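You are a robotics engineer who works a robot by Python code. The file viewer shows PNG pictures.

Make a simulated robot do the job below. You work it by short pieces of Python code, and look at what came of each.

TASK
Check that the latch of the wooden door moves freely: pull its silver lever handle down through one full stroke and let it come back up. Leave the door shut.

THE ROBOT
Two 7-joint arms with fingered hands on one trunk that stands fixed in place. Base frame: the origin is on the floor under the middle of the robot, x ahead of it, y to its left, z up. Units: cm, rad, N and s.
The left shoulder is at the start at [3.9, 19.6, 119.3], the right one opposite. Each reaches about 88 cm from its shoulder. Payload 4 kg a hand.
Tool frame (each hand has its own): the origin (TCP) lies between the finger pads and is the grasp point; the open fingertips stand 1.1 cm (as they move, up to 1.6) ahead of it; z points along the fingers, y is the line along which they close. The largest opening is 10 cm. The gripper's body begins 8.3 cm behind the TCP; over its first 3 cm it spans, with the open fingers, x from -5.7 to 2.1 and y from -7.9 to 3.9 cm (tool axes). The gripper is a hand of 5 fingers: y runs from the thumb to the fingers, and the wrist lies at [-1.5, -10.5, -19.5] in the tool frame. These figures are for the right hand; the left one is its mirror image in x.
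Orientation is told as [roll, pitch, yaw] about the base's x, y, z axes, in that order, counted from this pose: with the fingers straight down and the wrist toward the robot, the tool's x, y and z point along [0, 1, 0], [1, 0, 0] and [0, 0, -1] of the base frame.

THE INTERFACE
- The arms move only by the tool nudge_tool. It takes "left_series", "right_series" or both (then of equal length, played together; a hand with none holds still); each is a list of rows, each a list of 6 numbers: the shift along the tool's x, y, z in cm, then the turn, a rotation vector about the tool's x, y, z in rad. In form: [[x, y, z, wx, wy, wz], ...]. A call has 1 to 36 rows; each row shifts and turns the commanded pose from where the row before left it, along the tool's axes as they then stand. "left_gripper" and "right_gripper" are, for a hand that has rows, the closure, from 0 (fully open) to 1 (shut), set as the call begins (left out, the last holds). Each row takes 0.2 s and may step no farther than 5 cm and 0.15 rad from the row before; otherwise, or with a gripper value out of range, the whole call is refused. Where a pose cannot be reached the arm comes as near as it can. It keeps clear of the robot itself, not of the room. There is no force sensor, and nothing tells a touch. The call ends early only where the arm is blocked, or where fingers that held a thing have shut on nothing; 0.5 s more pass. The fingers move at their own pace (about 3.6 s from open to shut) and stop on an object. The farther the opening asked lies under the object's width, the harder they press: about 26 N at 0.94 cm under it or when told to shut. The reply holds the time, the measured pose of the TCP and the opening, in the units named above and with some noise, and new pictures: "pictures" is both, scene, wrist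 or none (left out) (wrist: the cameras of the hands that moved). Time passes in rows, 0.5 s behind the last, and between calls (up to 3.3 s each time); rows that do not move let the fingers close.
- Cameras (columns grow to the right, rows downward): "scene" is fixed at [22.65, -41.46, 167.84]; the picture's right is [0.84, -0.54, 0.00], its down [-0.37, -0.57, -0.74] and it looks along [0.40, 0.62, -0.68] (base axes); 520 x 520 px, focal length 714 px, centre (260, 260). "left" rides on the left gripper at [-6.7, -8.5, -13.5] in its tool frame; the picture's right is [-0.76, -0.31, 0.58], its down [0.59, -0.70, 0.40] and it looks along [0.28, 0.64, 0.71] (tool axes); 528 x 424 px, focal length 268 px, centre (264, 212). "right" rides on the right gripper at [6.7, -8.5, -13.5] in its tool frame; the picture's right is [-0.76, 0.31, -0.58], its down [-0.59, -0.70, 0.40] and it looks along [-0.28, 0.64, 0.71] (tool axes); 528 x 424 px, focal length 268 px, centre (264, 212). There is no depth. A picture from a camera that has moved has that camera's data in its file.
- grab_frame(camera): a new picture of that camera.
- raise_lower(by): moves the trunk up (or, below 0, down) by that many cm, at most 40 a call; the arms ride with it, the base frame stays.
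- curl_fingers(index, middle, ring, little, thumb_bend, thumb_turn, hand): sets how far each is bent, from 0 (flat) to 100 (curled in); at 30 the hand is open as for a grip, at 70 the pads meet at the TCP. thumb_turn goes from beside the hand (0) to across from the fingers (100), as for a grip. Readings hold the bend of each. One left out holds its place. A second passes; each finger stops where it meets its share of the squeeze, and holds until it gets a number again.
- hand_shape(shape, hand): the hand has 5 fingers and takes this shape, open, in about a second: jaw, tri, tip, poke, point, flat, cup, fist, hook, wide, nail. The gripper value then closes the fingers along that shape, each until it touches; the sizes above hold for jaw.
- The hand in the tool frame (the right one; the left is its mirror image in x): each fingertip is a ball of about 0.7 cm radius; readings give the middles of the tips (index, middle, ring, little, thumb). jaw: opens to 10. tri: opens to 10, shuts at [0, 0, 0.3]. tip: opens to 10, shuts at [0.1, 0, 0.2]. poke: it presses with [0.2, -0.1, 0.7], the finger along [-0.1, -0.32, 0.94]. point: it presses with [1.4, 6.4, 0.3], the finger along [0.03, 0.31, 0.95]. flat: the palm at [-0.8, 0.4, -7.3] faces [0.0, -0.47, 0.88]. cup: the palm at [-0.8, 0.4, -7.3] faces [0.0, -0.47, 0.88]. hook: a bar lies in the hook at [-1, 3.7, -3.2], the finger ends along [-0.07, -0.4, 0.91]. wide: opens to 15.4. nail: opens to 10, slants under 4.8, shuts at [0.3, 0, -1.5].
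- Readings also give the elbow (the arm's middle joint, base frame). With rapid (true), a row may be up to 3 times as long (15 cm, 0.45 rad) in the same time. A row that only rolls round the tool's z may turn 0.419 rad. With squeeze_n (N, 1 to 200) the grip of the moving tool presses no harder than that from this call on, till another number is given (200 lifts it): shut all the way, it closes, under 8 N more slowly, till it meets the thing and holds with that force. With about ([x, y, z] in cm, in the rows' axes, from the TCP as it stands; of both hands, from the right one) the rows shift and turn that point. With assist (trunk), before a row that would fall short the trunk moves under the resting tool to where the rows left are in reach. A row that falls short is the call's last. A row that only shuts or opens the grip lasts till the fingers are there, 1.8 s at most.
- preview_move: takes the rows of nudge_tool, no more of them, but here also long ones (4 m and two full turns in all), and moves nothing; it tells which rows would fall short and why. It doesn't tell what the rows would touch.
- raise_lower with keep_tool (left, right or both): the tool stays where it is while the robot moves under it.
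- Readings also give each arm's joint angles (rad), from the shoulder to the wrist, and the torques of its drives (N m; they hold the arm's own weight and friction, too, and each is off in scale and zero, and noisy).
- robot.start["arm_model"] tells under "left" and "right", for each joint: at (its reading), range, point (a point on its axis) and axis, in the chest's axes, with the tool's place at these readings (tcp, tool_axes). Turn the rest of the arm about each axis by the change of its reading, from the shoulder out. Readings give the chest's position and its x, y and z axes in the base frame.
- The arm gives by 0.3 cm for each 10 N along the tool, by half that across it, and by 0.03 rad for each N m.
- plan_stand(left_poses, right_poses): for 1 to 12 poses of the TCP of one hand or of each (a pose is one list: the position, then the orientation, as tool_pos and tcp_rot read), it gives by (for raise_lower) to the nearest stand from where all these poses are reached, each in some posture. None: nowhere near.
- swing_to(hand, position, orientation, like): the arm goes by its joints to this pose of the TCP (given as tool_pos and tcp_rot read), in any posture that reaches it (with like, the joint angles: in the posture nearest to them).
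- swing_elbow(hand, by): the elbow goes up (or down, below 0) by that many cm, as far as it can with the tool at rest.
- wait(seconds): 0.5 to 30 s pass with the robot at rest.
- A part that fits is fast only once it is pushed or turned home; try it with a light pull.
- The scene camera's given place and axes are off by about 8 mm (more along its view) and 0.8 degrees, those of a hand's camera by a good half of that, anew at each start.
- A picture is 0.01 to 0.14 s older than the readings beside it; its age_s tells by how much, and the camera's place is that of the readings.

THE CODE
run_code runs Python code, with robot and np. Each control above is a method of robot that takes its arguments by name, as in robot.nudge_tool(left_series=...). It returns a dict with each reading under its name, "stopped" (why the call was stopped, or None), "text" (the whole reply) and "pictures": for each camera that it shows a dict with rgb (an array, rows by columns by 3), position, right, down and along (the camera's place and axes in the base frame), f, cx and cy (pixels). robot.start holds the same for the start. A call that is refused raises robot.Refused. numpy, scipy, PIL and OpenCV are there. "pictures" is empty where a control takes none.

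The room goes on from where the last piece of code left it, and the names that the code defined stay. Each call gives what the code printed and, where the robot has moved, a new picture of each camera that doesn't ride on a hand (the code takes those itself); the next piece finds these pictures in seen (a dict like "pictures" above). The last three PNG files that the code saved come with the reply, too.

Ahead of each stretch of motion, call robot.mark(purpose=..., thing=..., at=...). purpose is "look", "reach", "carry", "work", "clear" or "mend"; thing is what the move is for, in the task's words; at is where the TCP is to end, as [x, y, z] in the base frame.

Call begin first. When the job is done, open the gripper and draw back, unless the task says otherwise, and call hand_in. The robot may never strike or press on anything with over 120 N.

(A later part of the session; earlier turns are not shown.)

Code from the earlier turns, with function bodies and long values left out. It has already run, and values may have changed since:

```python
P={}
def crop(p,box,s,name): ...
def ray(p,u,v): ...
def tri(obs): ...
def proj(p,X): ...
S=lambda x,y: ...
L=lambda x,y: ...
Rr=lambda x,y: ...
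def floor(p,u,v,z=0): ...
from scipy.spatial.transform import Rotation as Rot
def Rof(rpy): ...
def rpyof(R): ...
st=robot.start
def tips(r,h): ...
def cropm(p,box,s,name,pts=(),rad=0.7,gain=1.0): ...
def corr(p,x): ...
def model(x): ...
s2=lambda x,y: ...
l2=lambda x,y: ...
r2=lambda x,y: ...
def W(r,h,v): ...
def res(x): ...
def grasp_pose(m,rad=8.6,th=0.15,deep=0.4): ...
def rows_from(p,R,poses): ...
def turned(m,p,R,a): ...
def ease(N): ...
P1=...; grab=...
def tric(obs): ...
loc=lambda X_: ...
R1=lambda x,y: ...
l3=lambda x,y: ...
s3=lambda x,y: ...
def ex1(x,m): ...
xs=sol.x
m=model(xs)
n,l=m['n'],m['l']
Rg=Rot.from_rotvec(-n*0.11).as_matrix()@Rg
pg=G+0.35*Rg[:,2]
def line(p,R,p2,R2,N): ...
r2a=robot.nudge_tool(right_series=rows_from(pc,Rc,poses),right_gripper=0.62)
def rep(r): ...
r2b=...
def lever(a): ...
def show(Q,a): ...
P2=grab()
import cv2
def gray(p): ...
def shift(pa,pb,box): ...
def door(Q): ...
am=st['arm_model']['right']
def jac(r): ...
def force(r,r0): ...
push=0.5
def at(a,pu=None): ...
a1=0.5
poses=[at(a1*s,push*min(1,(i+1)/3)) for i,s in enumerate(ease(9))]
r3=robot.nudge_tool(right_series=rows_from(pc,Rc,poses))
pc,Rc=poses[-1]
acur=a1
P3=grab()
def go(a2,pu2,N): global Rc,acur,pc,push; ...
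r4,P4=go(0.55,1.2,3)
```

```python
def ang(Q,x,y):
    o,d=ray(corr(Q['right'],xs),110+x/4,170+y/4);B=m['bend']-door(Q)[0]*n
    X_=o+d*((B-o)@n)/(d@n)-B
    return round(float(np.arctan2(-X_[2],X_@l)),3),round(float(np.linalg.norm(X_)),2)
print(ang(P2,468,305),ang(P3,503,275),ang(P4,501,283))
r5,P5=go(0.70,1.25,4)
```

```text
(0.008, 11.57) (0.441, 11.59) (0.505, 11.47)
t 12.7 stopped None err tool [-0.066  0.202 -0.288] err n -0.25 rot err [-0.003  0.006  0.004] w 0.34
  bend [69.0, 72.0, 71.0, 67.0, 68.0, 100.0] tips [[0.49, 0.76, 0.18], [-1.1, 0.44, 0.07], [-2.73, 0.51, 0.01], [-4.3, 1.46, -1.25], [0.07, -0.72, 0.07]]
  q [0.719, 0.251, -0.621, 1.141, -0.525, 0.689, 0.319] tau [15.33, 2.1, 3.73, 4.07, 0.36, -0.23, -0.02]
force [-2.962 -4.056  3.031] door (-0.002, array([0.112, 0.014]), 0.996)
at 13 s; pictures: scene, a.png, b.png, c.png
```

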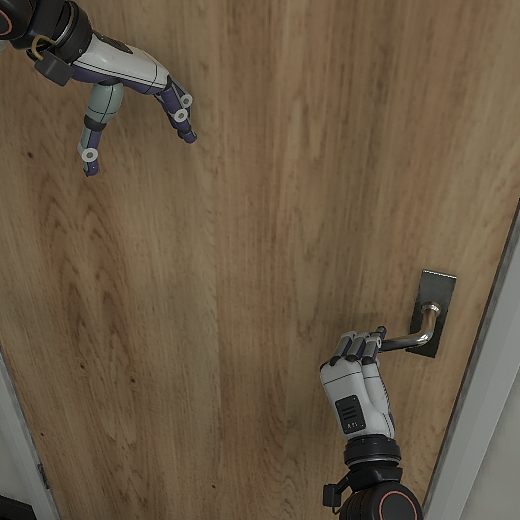

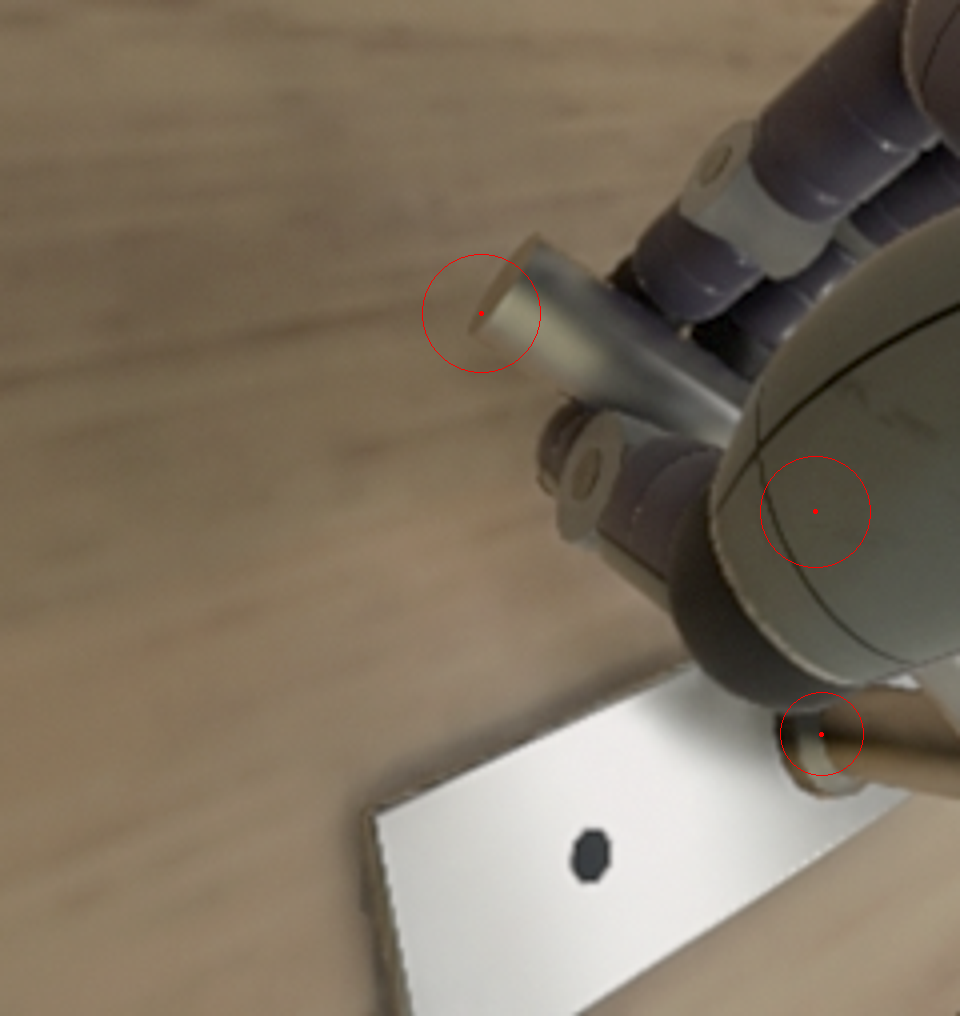

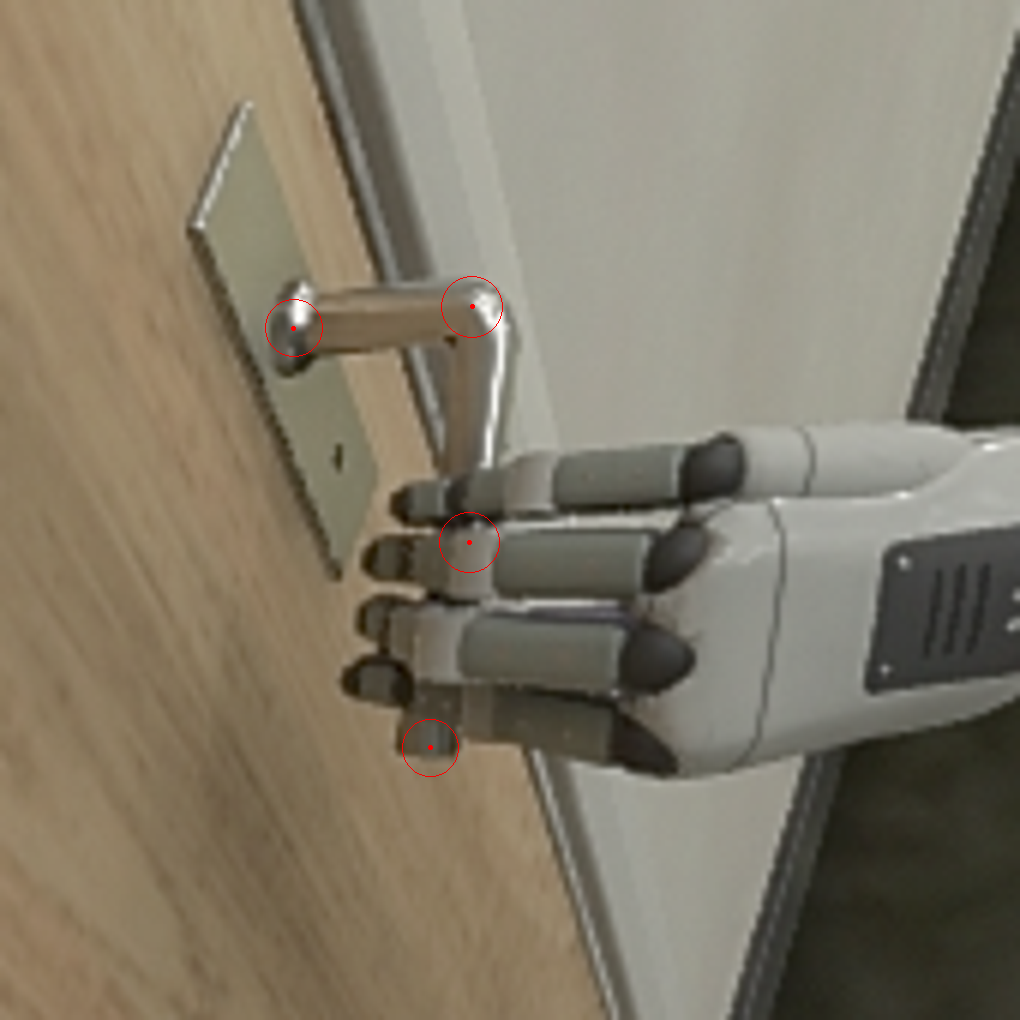

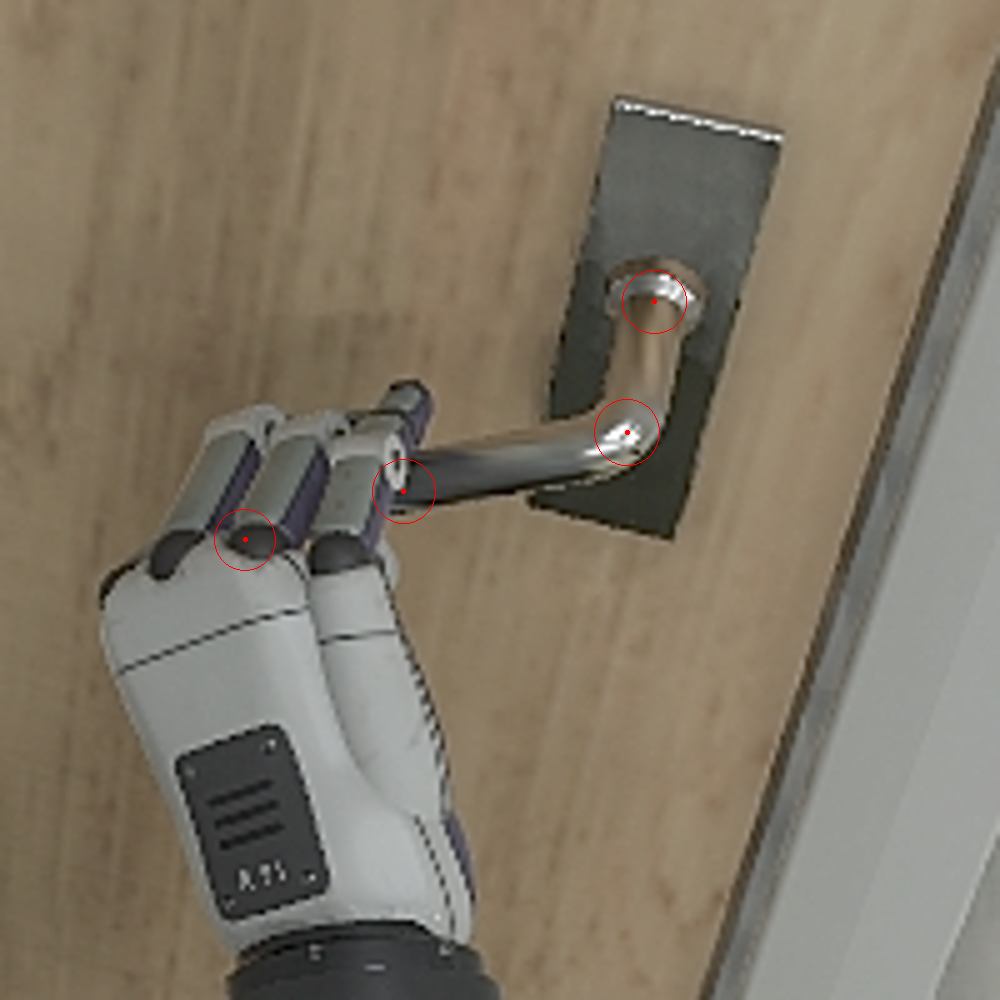

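```python
print(ang(P5,503,284))
r6,P6=go(0.85,1.25,4)
```

```text
(0.653, 11.5)
t 14.0 stopped None err tool [-0.427  0.86  -0.22 ] err n -0.09 rot err [-0.01   0.001  0.012] w 0.2
  bend [67.0, 72.0, 71.0, 67.0, 68.0, 100.0] tips [[0.84, 1.0, 0.32], [-1.1, 0.44, 0.07], [-2.64, 0.34, -0.16], [-4.3, 1.46, -1.25], [0.32, -0.54, 0.08]]
  q [0.752, 0.265, -0.642, 1.108, -0.576, 0.731, 0.251] tau [9.41, 6.45, 2.05, -1.78, -1.02, -1.76, -0.16]
force [  3.821 -14.065   4.329] door (0.048, array([-0.145,  0.241]), 0.99)
at 14 s; pictures: scene, a.png, b.png, c.png
```

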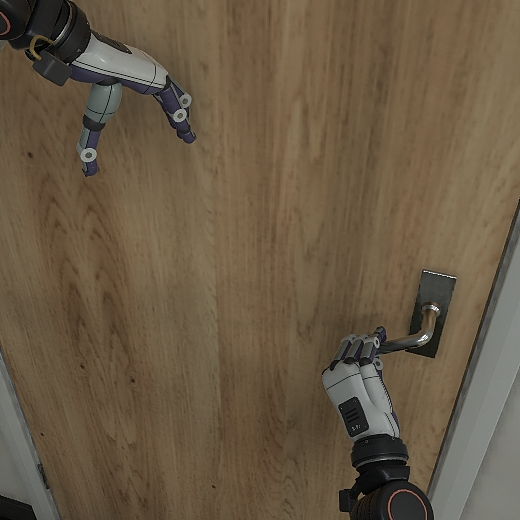

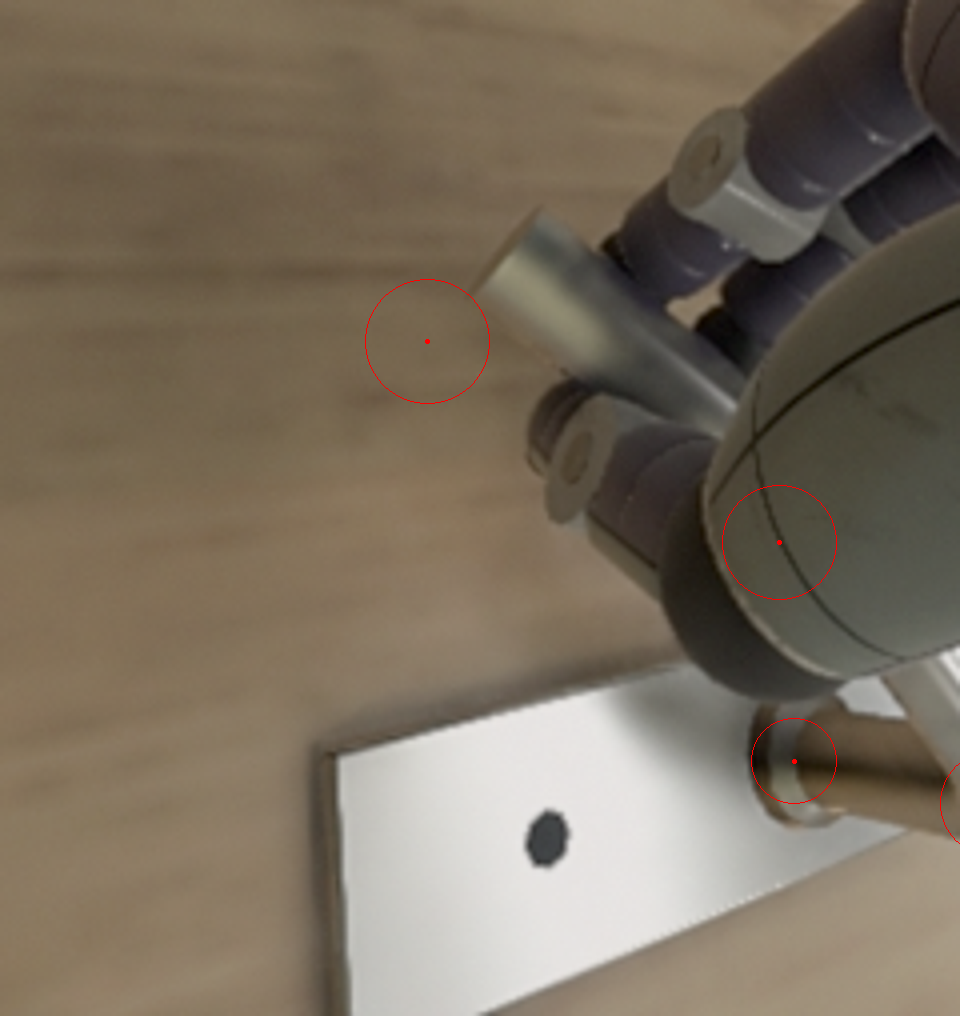

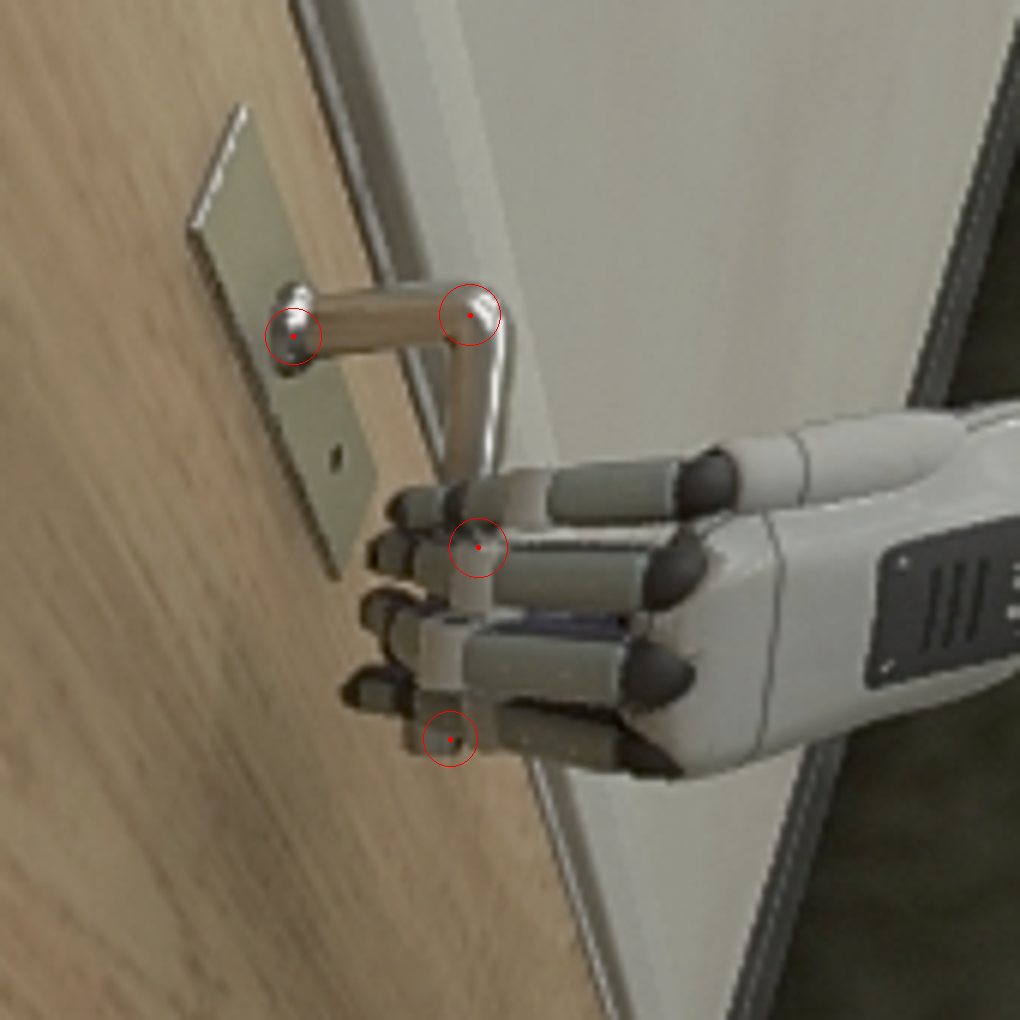

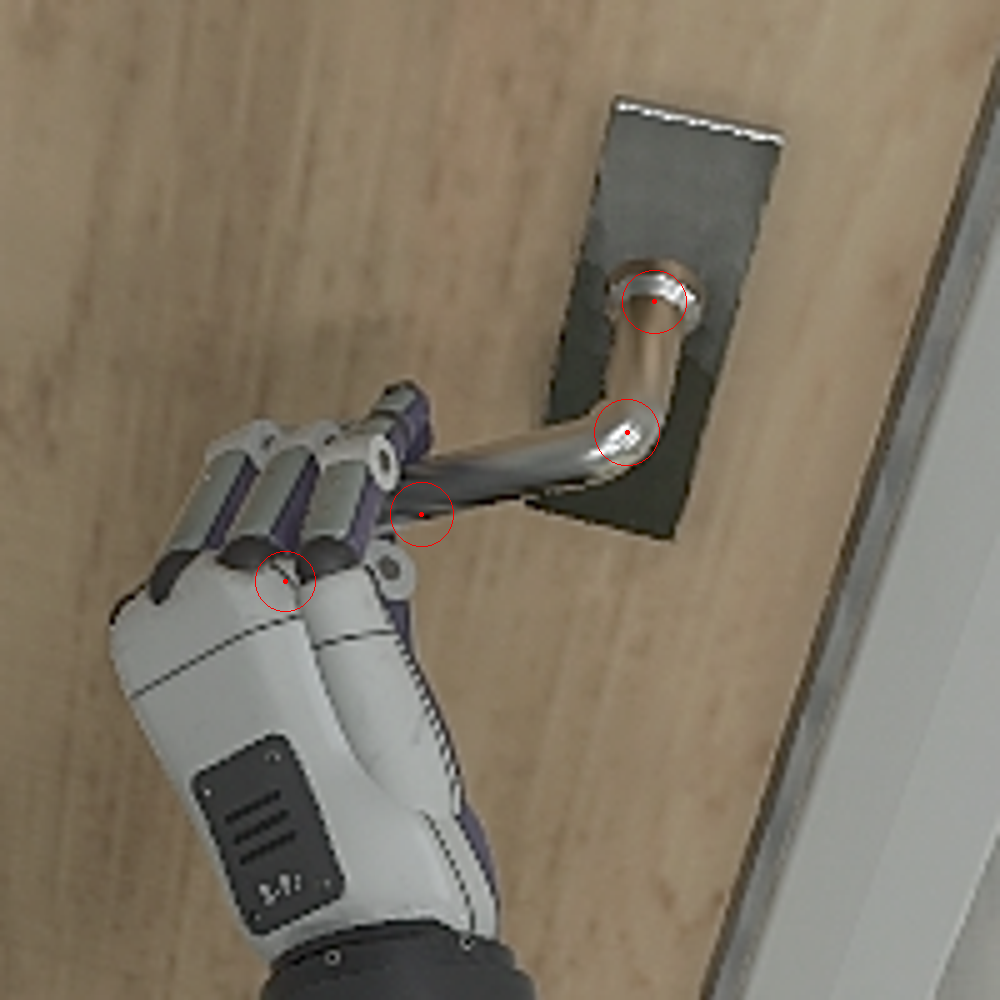

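```python
print(ang(P6,505,250))
from scipy.ndimage import map_coordinates
def upper_lower(Q):
    g=gray(Q['scene']);out=[]
    for u in range(388,404,2):
        col=g[325:362,u];d=np.diff(col);k=int(np.argmax(d[12:]))+12
        off=0.5*(d[k-1]-d[k+1])/(d[k-1]-2*d[k]+d[k+1]);out.append(325+k+off+1)
    return np.array(out)
for Q,a in ((P3,.5),(P4,.55),(P5,.7),(P6,.85)):
    e=upper_lower(Q)-door(Q)[1][1];print(a,e,e.mean())
for r in (r3,r4,r5,r6):
    J=jac(r);dt=np.array(r['right_joint torques'])-r5['right_joint torques']
    print(force(r,r5),np.linalg.lstsq(J,dt,rcond=None)[0],r['chest position'],r['chest axes'][0])
```

```text
(0.7, 11.48)
0.5 [345.132 345.144 345.19  345.199 345.19  345.175 345.076 345.033] 345.14247131347656
0.55 [347.242 347.138 346.831 346.582 346.536 346.518 346.46  346.405] 346.71389389038086
0.7 [351.091 350.941 350.342 350.051 349.817 349.264 349.089 348.954] 349.94353103637695
0.85 [353.045 352.498 351.716 351.413 350.929 350.775 350.116 349.851] 351.2928352355957
[  3.508  -0.852 -12.692] [  3.946  -0.593 -13.436   0.08   -0.273   0.093] [1.99, 0.01, 119.42] [0.998, 0.0002, -0.0631]
[2.477 0.818 0.392] [ 3.17   2.246 -2.257  0.57  -0.331  0.089] [1.87, 0.08, 119.54] [0.9981, 0.0002, -0.0622]
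[0. 0. 0.] [0. 0. 0. 0. 0. 0.] [1.85, 0.07, 119.54] [0.9981, 0.0002, -0.062]
[ 6.184 -9.644  1.459] [  5.962 -10.803   3.354  -0.482   0.113  -0.265] [1.74, 0.16, 119.52] [0.9982, -0.0014, -0.0605]
at 14 s; pictures: none, as the robot has not moved
```

```python
r7,P7=go(0.90,1.25,2)
e=upper_lower(P7)-door(P7)[1][1];print(e,e.mean())
```

```text
t 14.9 stopped None err tool [-0.056  0.736 -0.063] err n 0.05 rot err [-0.002  0.005  0.008] w 0.26
  bend [68.0, 72.0, 73.0, 67.0, 75.0, 100.0] tips [[0.68, 0.99, 0.25], [-0.93, 0.22, 0.13], [-2.59, 0.05, -0.12], [-4.3, 1.46, -1.25], [0.14, 0.38, -0.29]]
  q [0.761, 0.272, -0.654, 1.1, -0.6, 0.73, 0.229] tau [12.88, 6.59, 4.34, 0.04, -0.26, -1.59, -0.14]
force [ -0.801 -12.3     3.082] door (2.202, array([-2.447, 11.926]), 0.983)
Traceback (most recent call last):
  File "code17", line 3, in <module>
    e=upper_lower(P7)-door(P7)[1][1];print(e,e.mean())
      ~~~~~~~~~~~^^^^
  File "code16", line 8, in upper_lower
    off=0.5*(d[k-1]-d[k+1])/(d[k-1]-2*d[k]+d[k+1]);out.append(325+k+off+1)
                    ~^^^^^
IndexError: index 36 is out of bounds for axis 0 with size 36
at 15 s; pictures: scene, a.png, b.png, c.png
```

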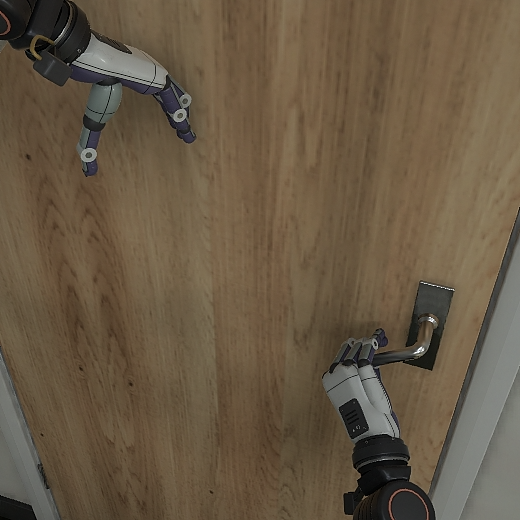

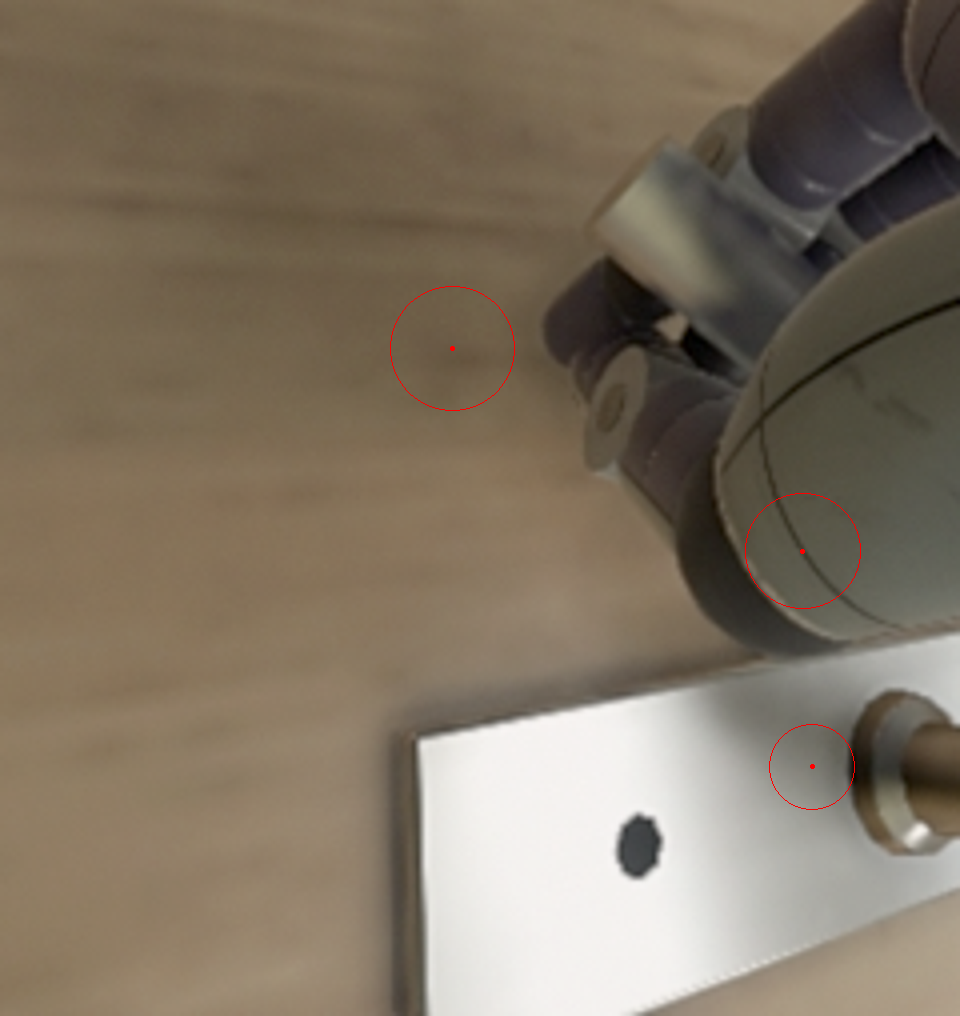

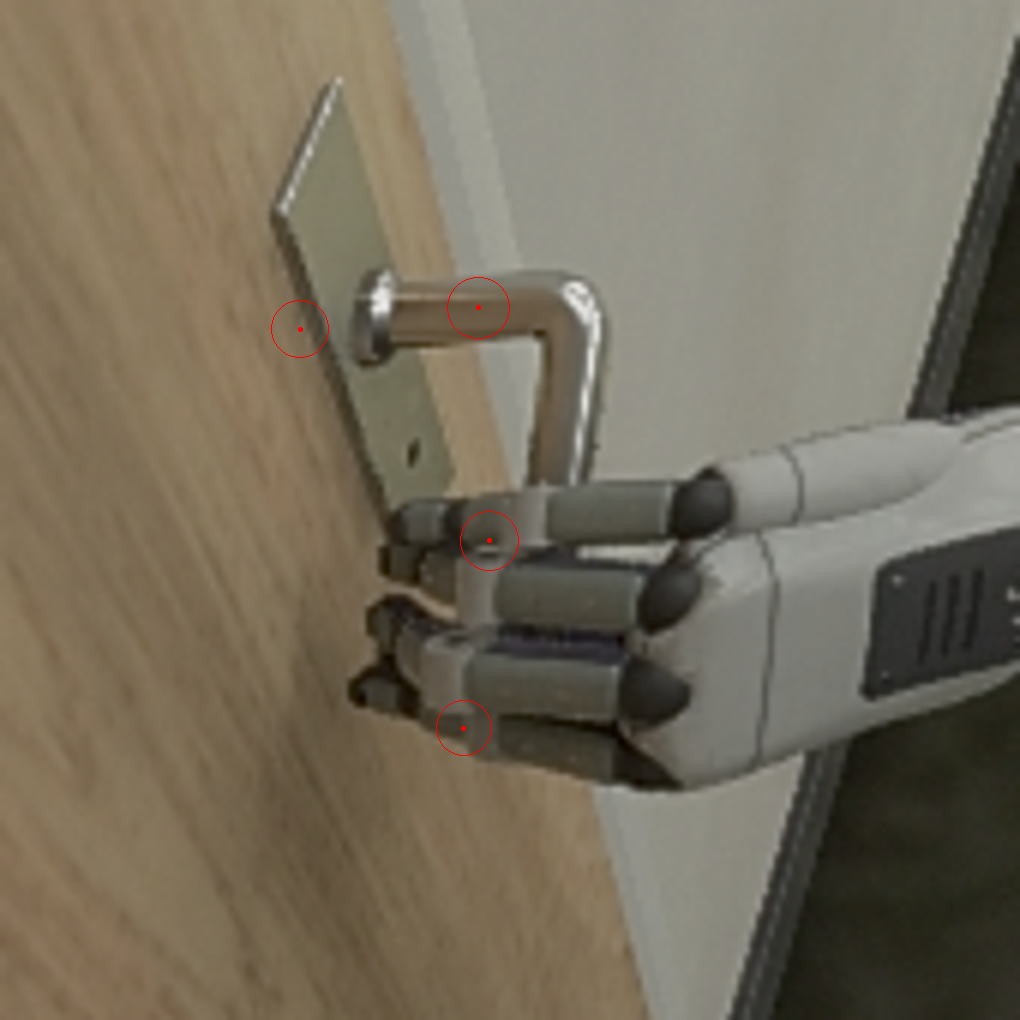

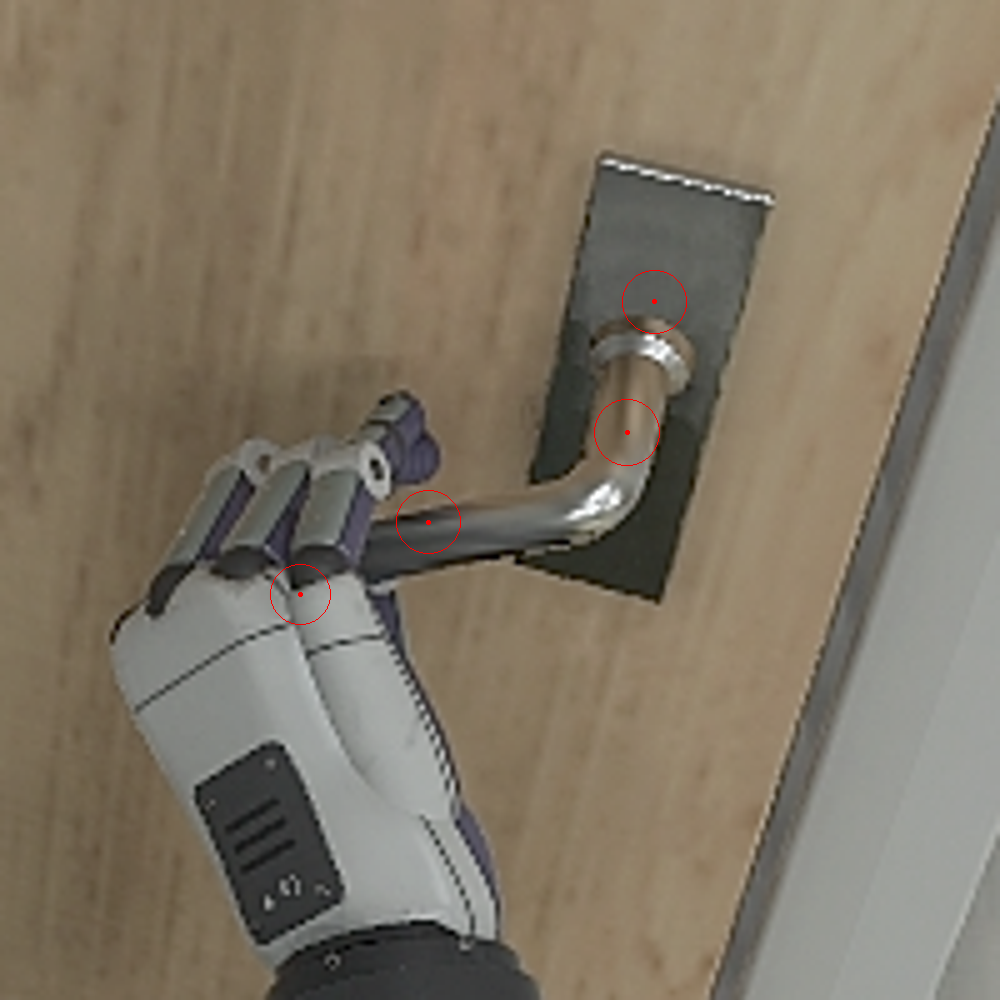

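```python
print(ang(P7,627,185))
Q=grab();print(door(Q))
print('tips n',(tips(r7,'right')-m['bend'])@n+0.7,'left tips n',(tips(r7,'left')-m['bend'])@n+0.7,(tips(r7,'left')-m['bend'])@l)
def lower(Q):
    s=door(Q)[1];g=gray(Q['scene']);g=cv2.warpAffine(g,np.float32([[1,0,-s[0]],[0,1,-s[1]]]),(520,520));out=[]
    us=np.arange(386,404,2)
    for u in us:
        d=np.diff(g[325:364,u]);k=int(np.argmax(d[12:-2]))+12
        out.append(325+k+0.5*(d[k-1]-d[k+1])/(d[k-1]-2*d[k]+d[k+1])+1)
    return np.array(out),np.polyfit(us,out,1)[0]
for Q_ in (P4,P5,P6,P7): print(lower(Q_))
d7=door(P7)[0]
pts=[p_-n*d7*(1-((p_-m['bend'])@l)/75) for p_ in lever(0.70)]
cropm(corr(P7['right'],xs),(110,170,380,424),4,'a.png',pts,rad=.8,gain=1.4)
cropm(corr(P7['scene'],xs),(300,250,500,450),5,'c.png',pts,rad=.8,gain=1.4)
```

```text
(0.708, 11.61)
(2.202, array([-2.438, 11.927]), 0.984)
tips n [2.397 2.171 1.905 1.002 1.775] left tips n [ 0.65   1.952  3.083  3.666 -7.7  ] [29.673 30.872 32.066 33.572 37.159]
(array([347.293, 347.174, 347.087, 346.922, 346.704, 346.617, 346.577, 346.452, 346.367], dtype=float32), np.float64(-0.05998738606771341))
(array([351.364, 351.095, 350.937, 350.328, 350.056, 349.806, 349.263, 349.098, 348.945], dtype=float32), np.float64(-0.16279042561848706))
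(array([353.84 , 353.182, 352.591, 351.799, 351.427, 351.061, 350.891, 350.243, 349.982], dtype=float32), np.float64(-0.23657023111978567))
(array([352.956, 352.251, 351.971, 351.392, 351.091, 350.943, 350.353, 350.148, 349.965], dtype=float32), np.float64(-0.18299102783203072))
at 15 s; pictures: a.png, c.png
```

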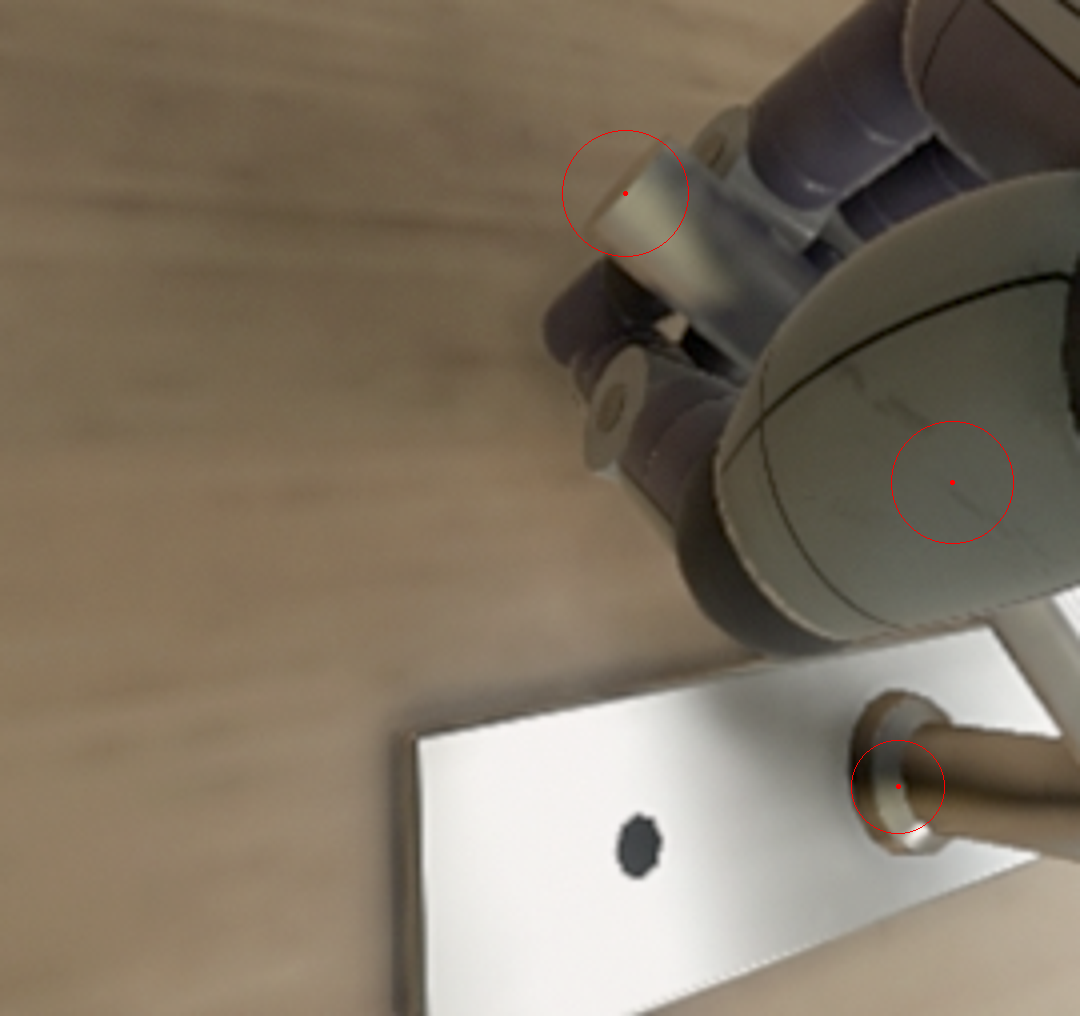

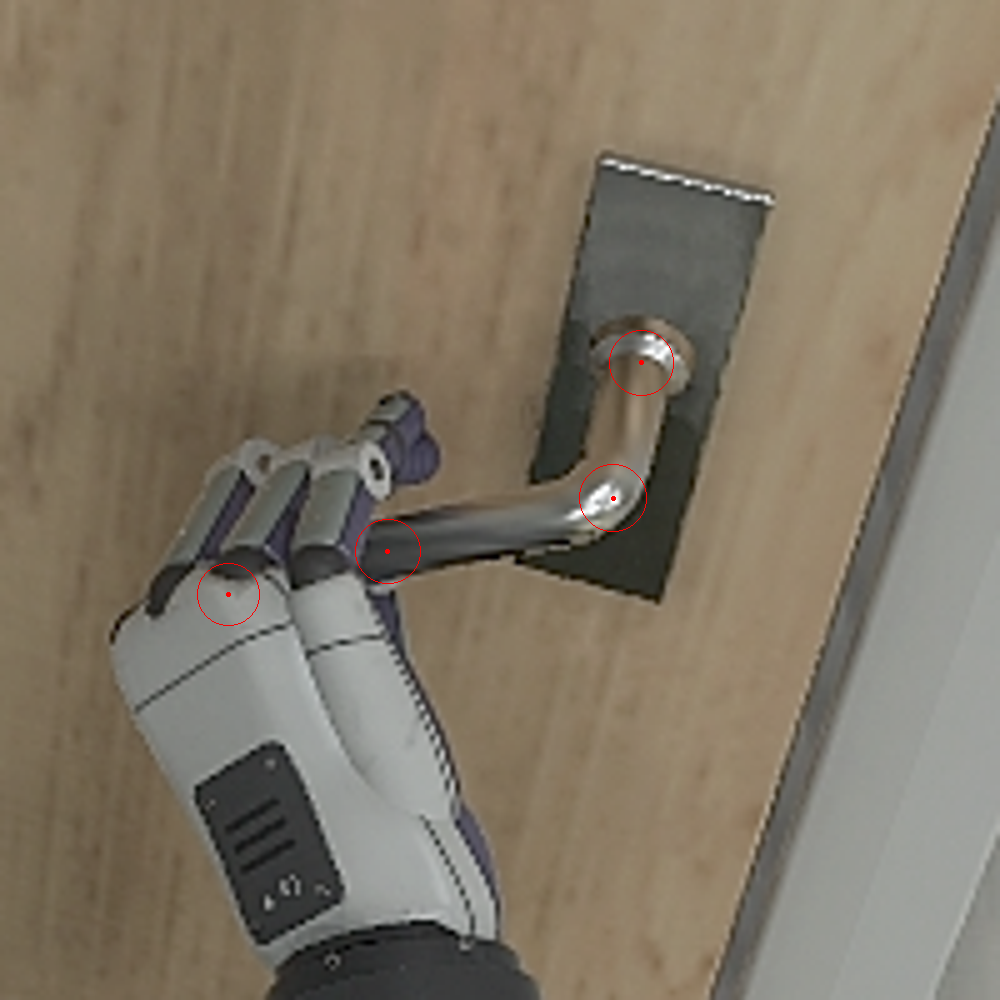

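```python
print(r7['left_fingertips'],r7['left_joint torques'])
robot.mark(purpose='mend',thing='wooden door',at=[float(v) for v in at(0.90,3.5)[0]])
r8,P8=go(0.90,3.5,7)
```

```text
[[-0.6, 5.43, -0.07], [1.15, 5.69, 0.42], [2.79, 5.82, -0.01], [4.33, 5.33, -2.07], [-0.02, -5.77, 0.27]] [15.34, -0.27, 5.83, -2.41, -0.55, 0.7, 0.12]
t 16.7 stopped None err tool [-0.242  0.608 -0.307] err n -0.21 rot err [-0.003  0.005  0.004] w 0.5
  bend [67.0, 72.0, 72.0, 67.0, 73.0, 100.0] tips [[0.63, 1.09, 0.25], [-1.07, 0.32, 0.17], [-2.66, 0.2, 0.05], [-4.11, 1.19, -1.16], [0.09, 0.06, -0.37]]
  q [0.815, 0.213, -0.654, 0.979, -0.6, 0.768, 0.197] tau [13.6, 5.23, 3.71, 0.57, -0.2, -1.51, -0.17]
force [ -0.488 -10.452   5.831] door (-0.001, array([0.093, 0.016]), 0.998)
at 17 s; pictures: scene, a.png, b.png, c.png
```

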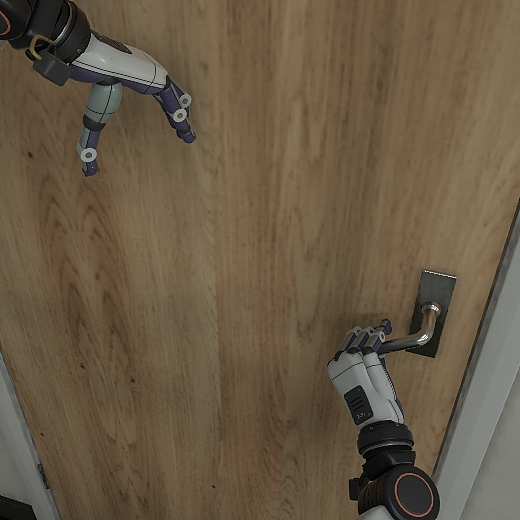

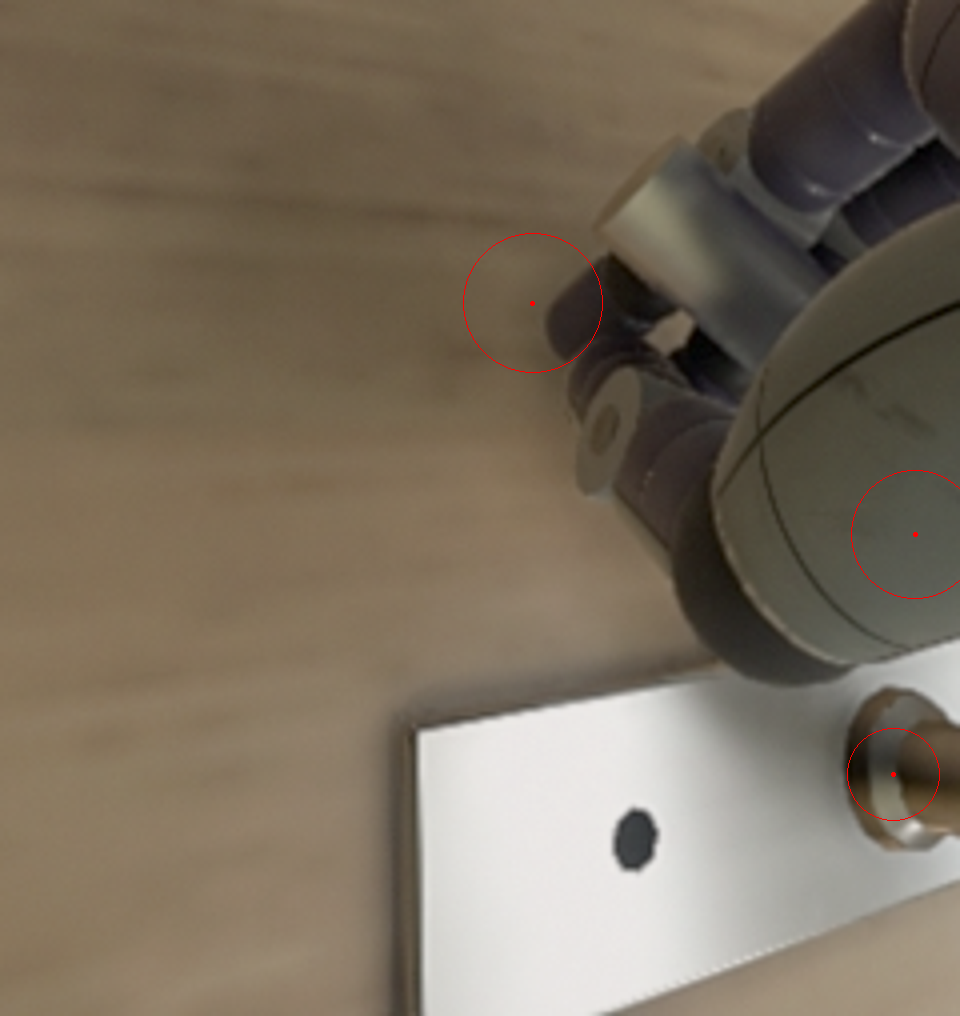

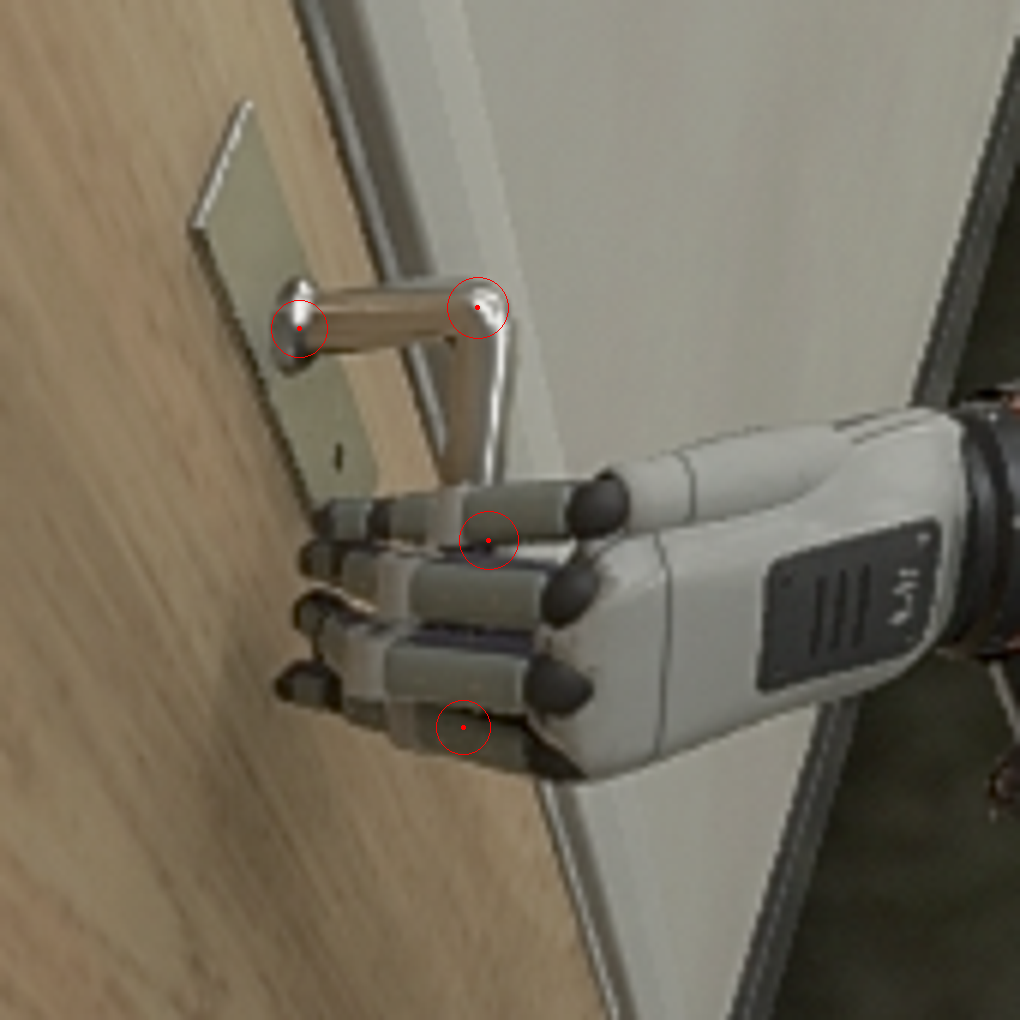

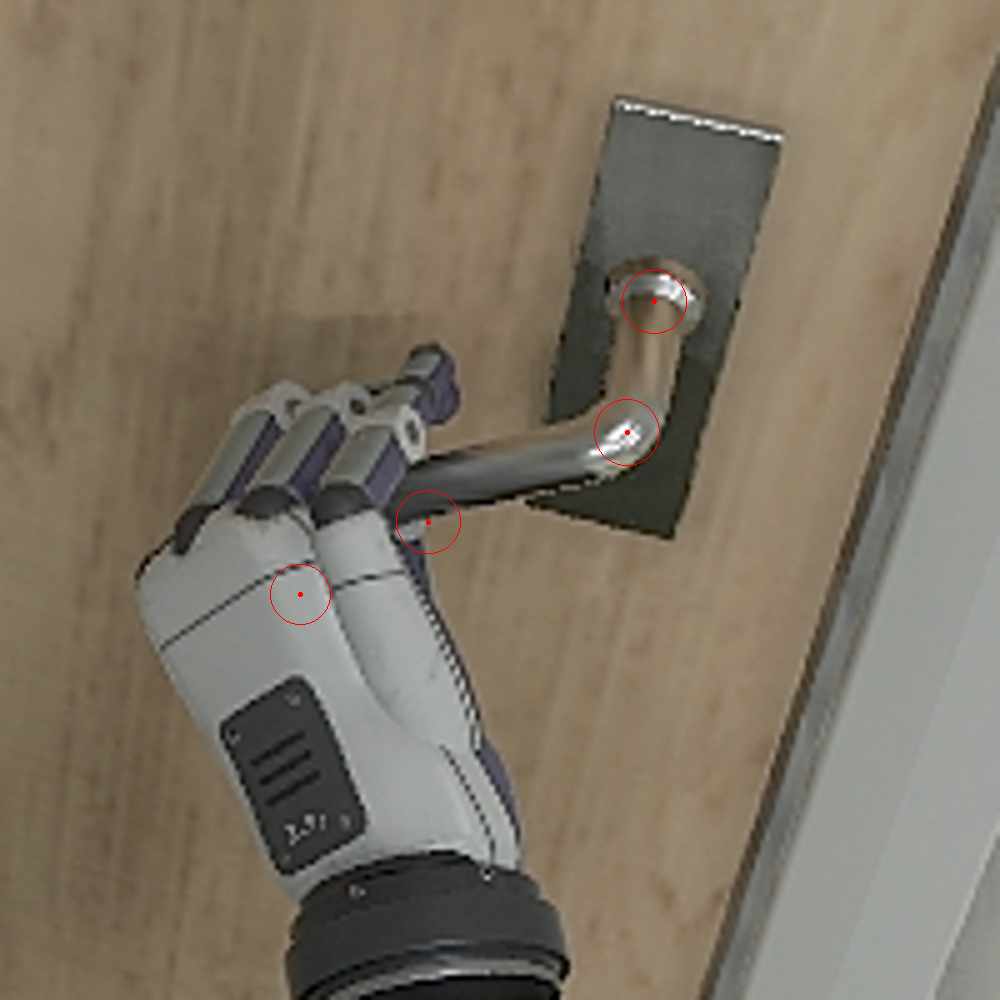

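```python
print(ang(P8,636,180),lower(P8))
robot.mark(purpose='work',thing='silver lever handle',at=[float(v) for v in at(0.05,3.5)[0]])
r9,P9=go(0.05,3.5,13)
show(P9,0)
```

```text
(0.702, 11.49) (array([353.339, 353.105, 352.053, 351.791, 351.465, 351.11 , 350.946, 350.198, 349.953], dtype=float32), np.float64(-0.20967864990234183))
t 17.8 stopped stopped in row 4 (right hand): the held thing left the tool; the commanded pose is now the measured one err tool [-1.158 -5.793  0.859] err n -0.02 rot err [ 0.002 -0.108 -0.697] w 0.41
  bend [69.0, 71.0, 71.0, 71.0, 67.0, 100.0] tips [[0.67, 0.85, 0.35], [-1.08, 0.46, 0.27], [-2.7, 0.28, 0.02], [-4.2, 0.71, -1.24], [-0.11, -0.62, 0.07]]
  q [0.785, 0.195, -0.628, 1.005, -0.548, 0.738, 0.257] tau [15.94, 1.09, 3.54, 5.03, 0.56, 0.01, 0.0]
force [-2.865 -2.438  3.539] door (0.302, array([-0.184,  1.674]), 0.986)
time_s: 17.8
left_tool_pos: [47.66, 20.78, 124.01]
left_tcp_rot: [0.001, -0.001, -0.002]
left_width: 10.0
left_shape: jaw
left_bend: [30.0, 30.0, 30.0, 30.0, 30.0, 98.0]
left_fingertips: [[-0.6, 5.43, -0.07], [1.15, 5.69, 0.42], [2.79, 5.82, -0.01], [4.33, 5.33, -2.07], [-0.02, -5.77, 0.27]]
left_joint angles: [1.616, 0.824, -0.737, 1.986, 1.271, -2.011, 0.908]
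left_joint torques: [14.96, 0.45, 5.77, -2.16, -0.54, 0.76, 0.15]
left_elbow: [28.91, 43.27, 121.1]
right_tool_pos: [70.12, 4.53, 96.09]
right_tcp_rot: [-1.444, -0.696, 2.049]
right_width: 0.41
right_shape: jaw
right_bend: [69.0, 71.0, 71.0, 71.0, 67.0, 100.0]
right_fingertips: [[0.67, 0.85, 0.35], [-1.08, 0.46, 0.27], [-2.7, 0.28, 0.02], [-4.2, 0.71, -1.24], [-0.11, -0.62, 0.07]]
right_joint angles: [0.785, 0.195, -0.628, 1.005, -0.548, 0.738, 0.257]
right_joint torques: [15.94, 1.09, 3.54, 5.03, 0.56, 0.01, 0.0]
right_elbow: [28.3, -24.49, 95.49]
right joints allow a turn about the tool's z of: [1.396, -3.84]
trunk travel left (down, up): [-39.2, 35.5]
chest position: [1.77, -0.02, 119.44]
chest axes: [[0.9981, -0.0001, -0.0621], [0.0, 1.0, -0.0003], [0.0621, 0.0003, 0.9981]]
stopped in row 4 (right hand): the held thing left the tool; the commanded pose is now the measured one
at 18 s; pictures: scene, a.png, b.png, c.png
```

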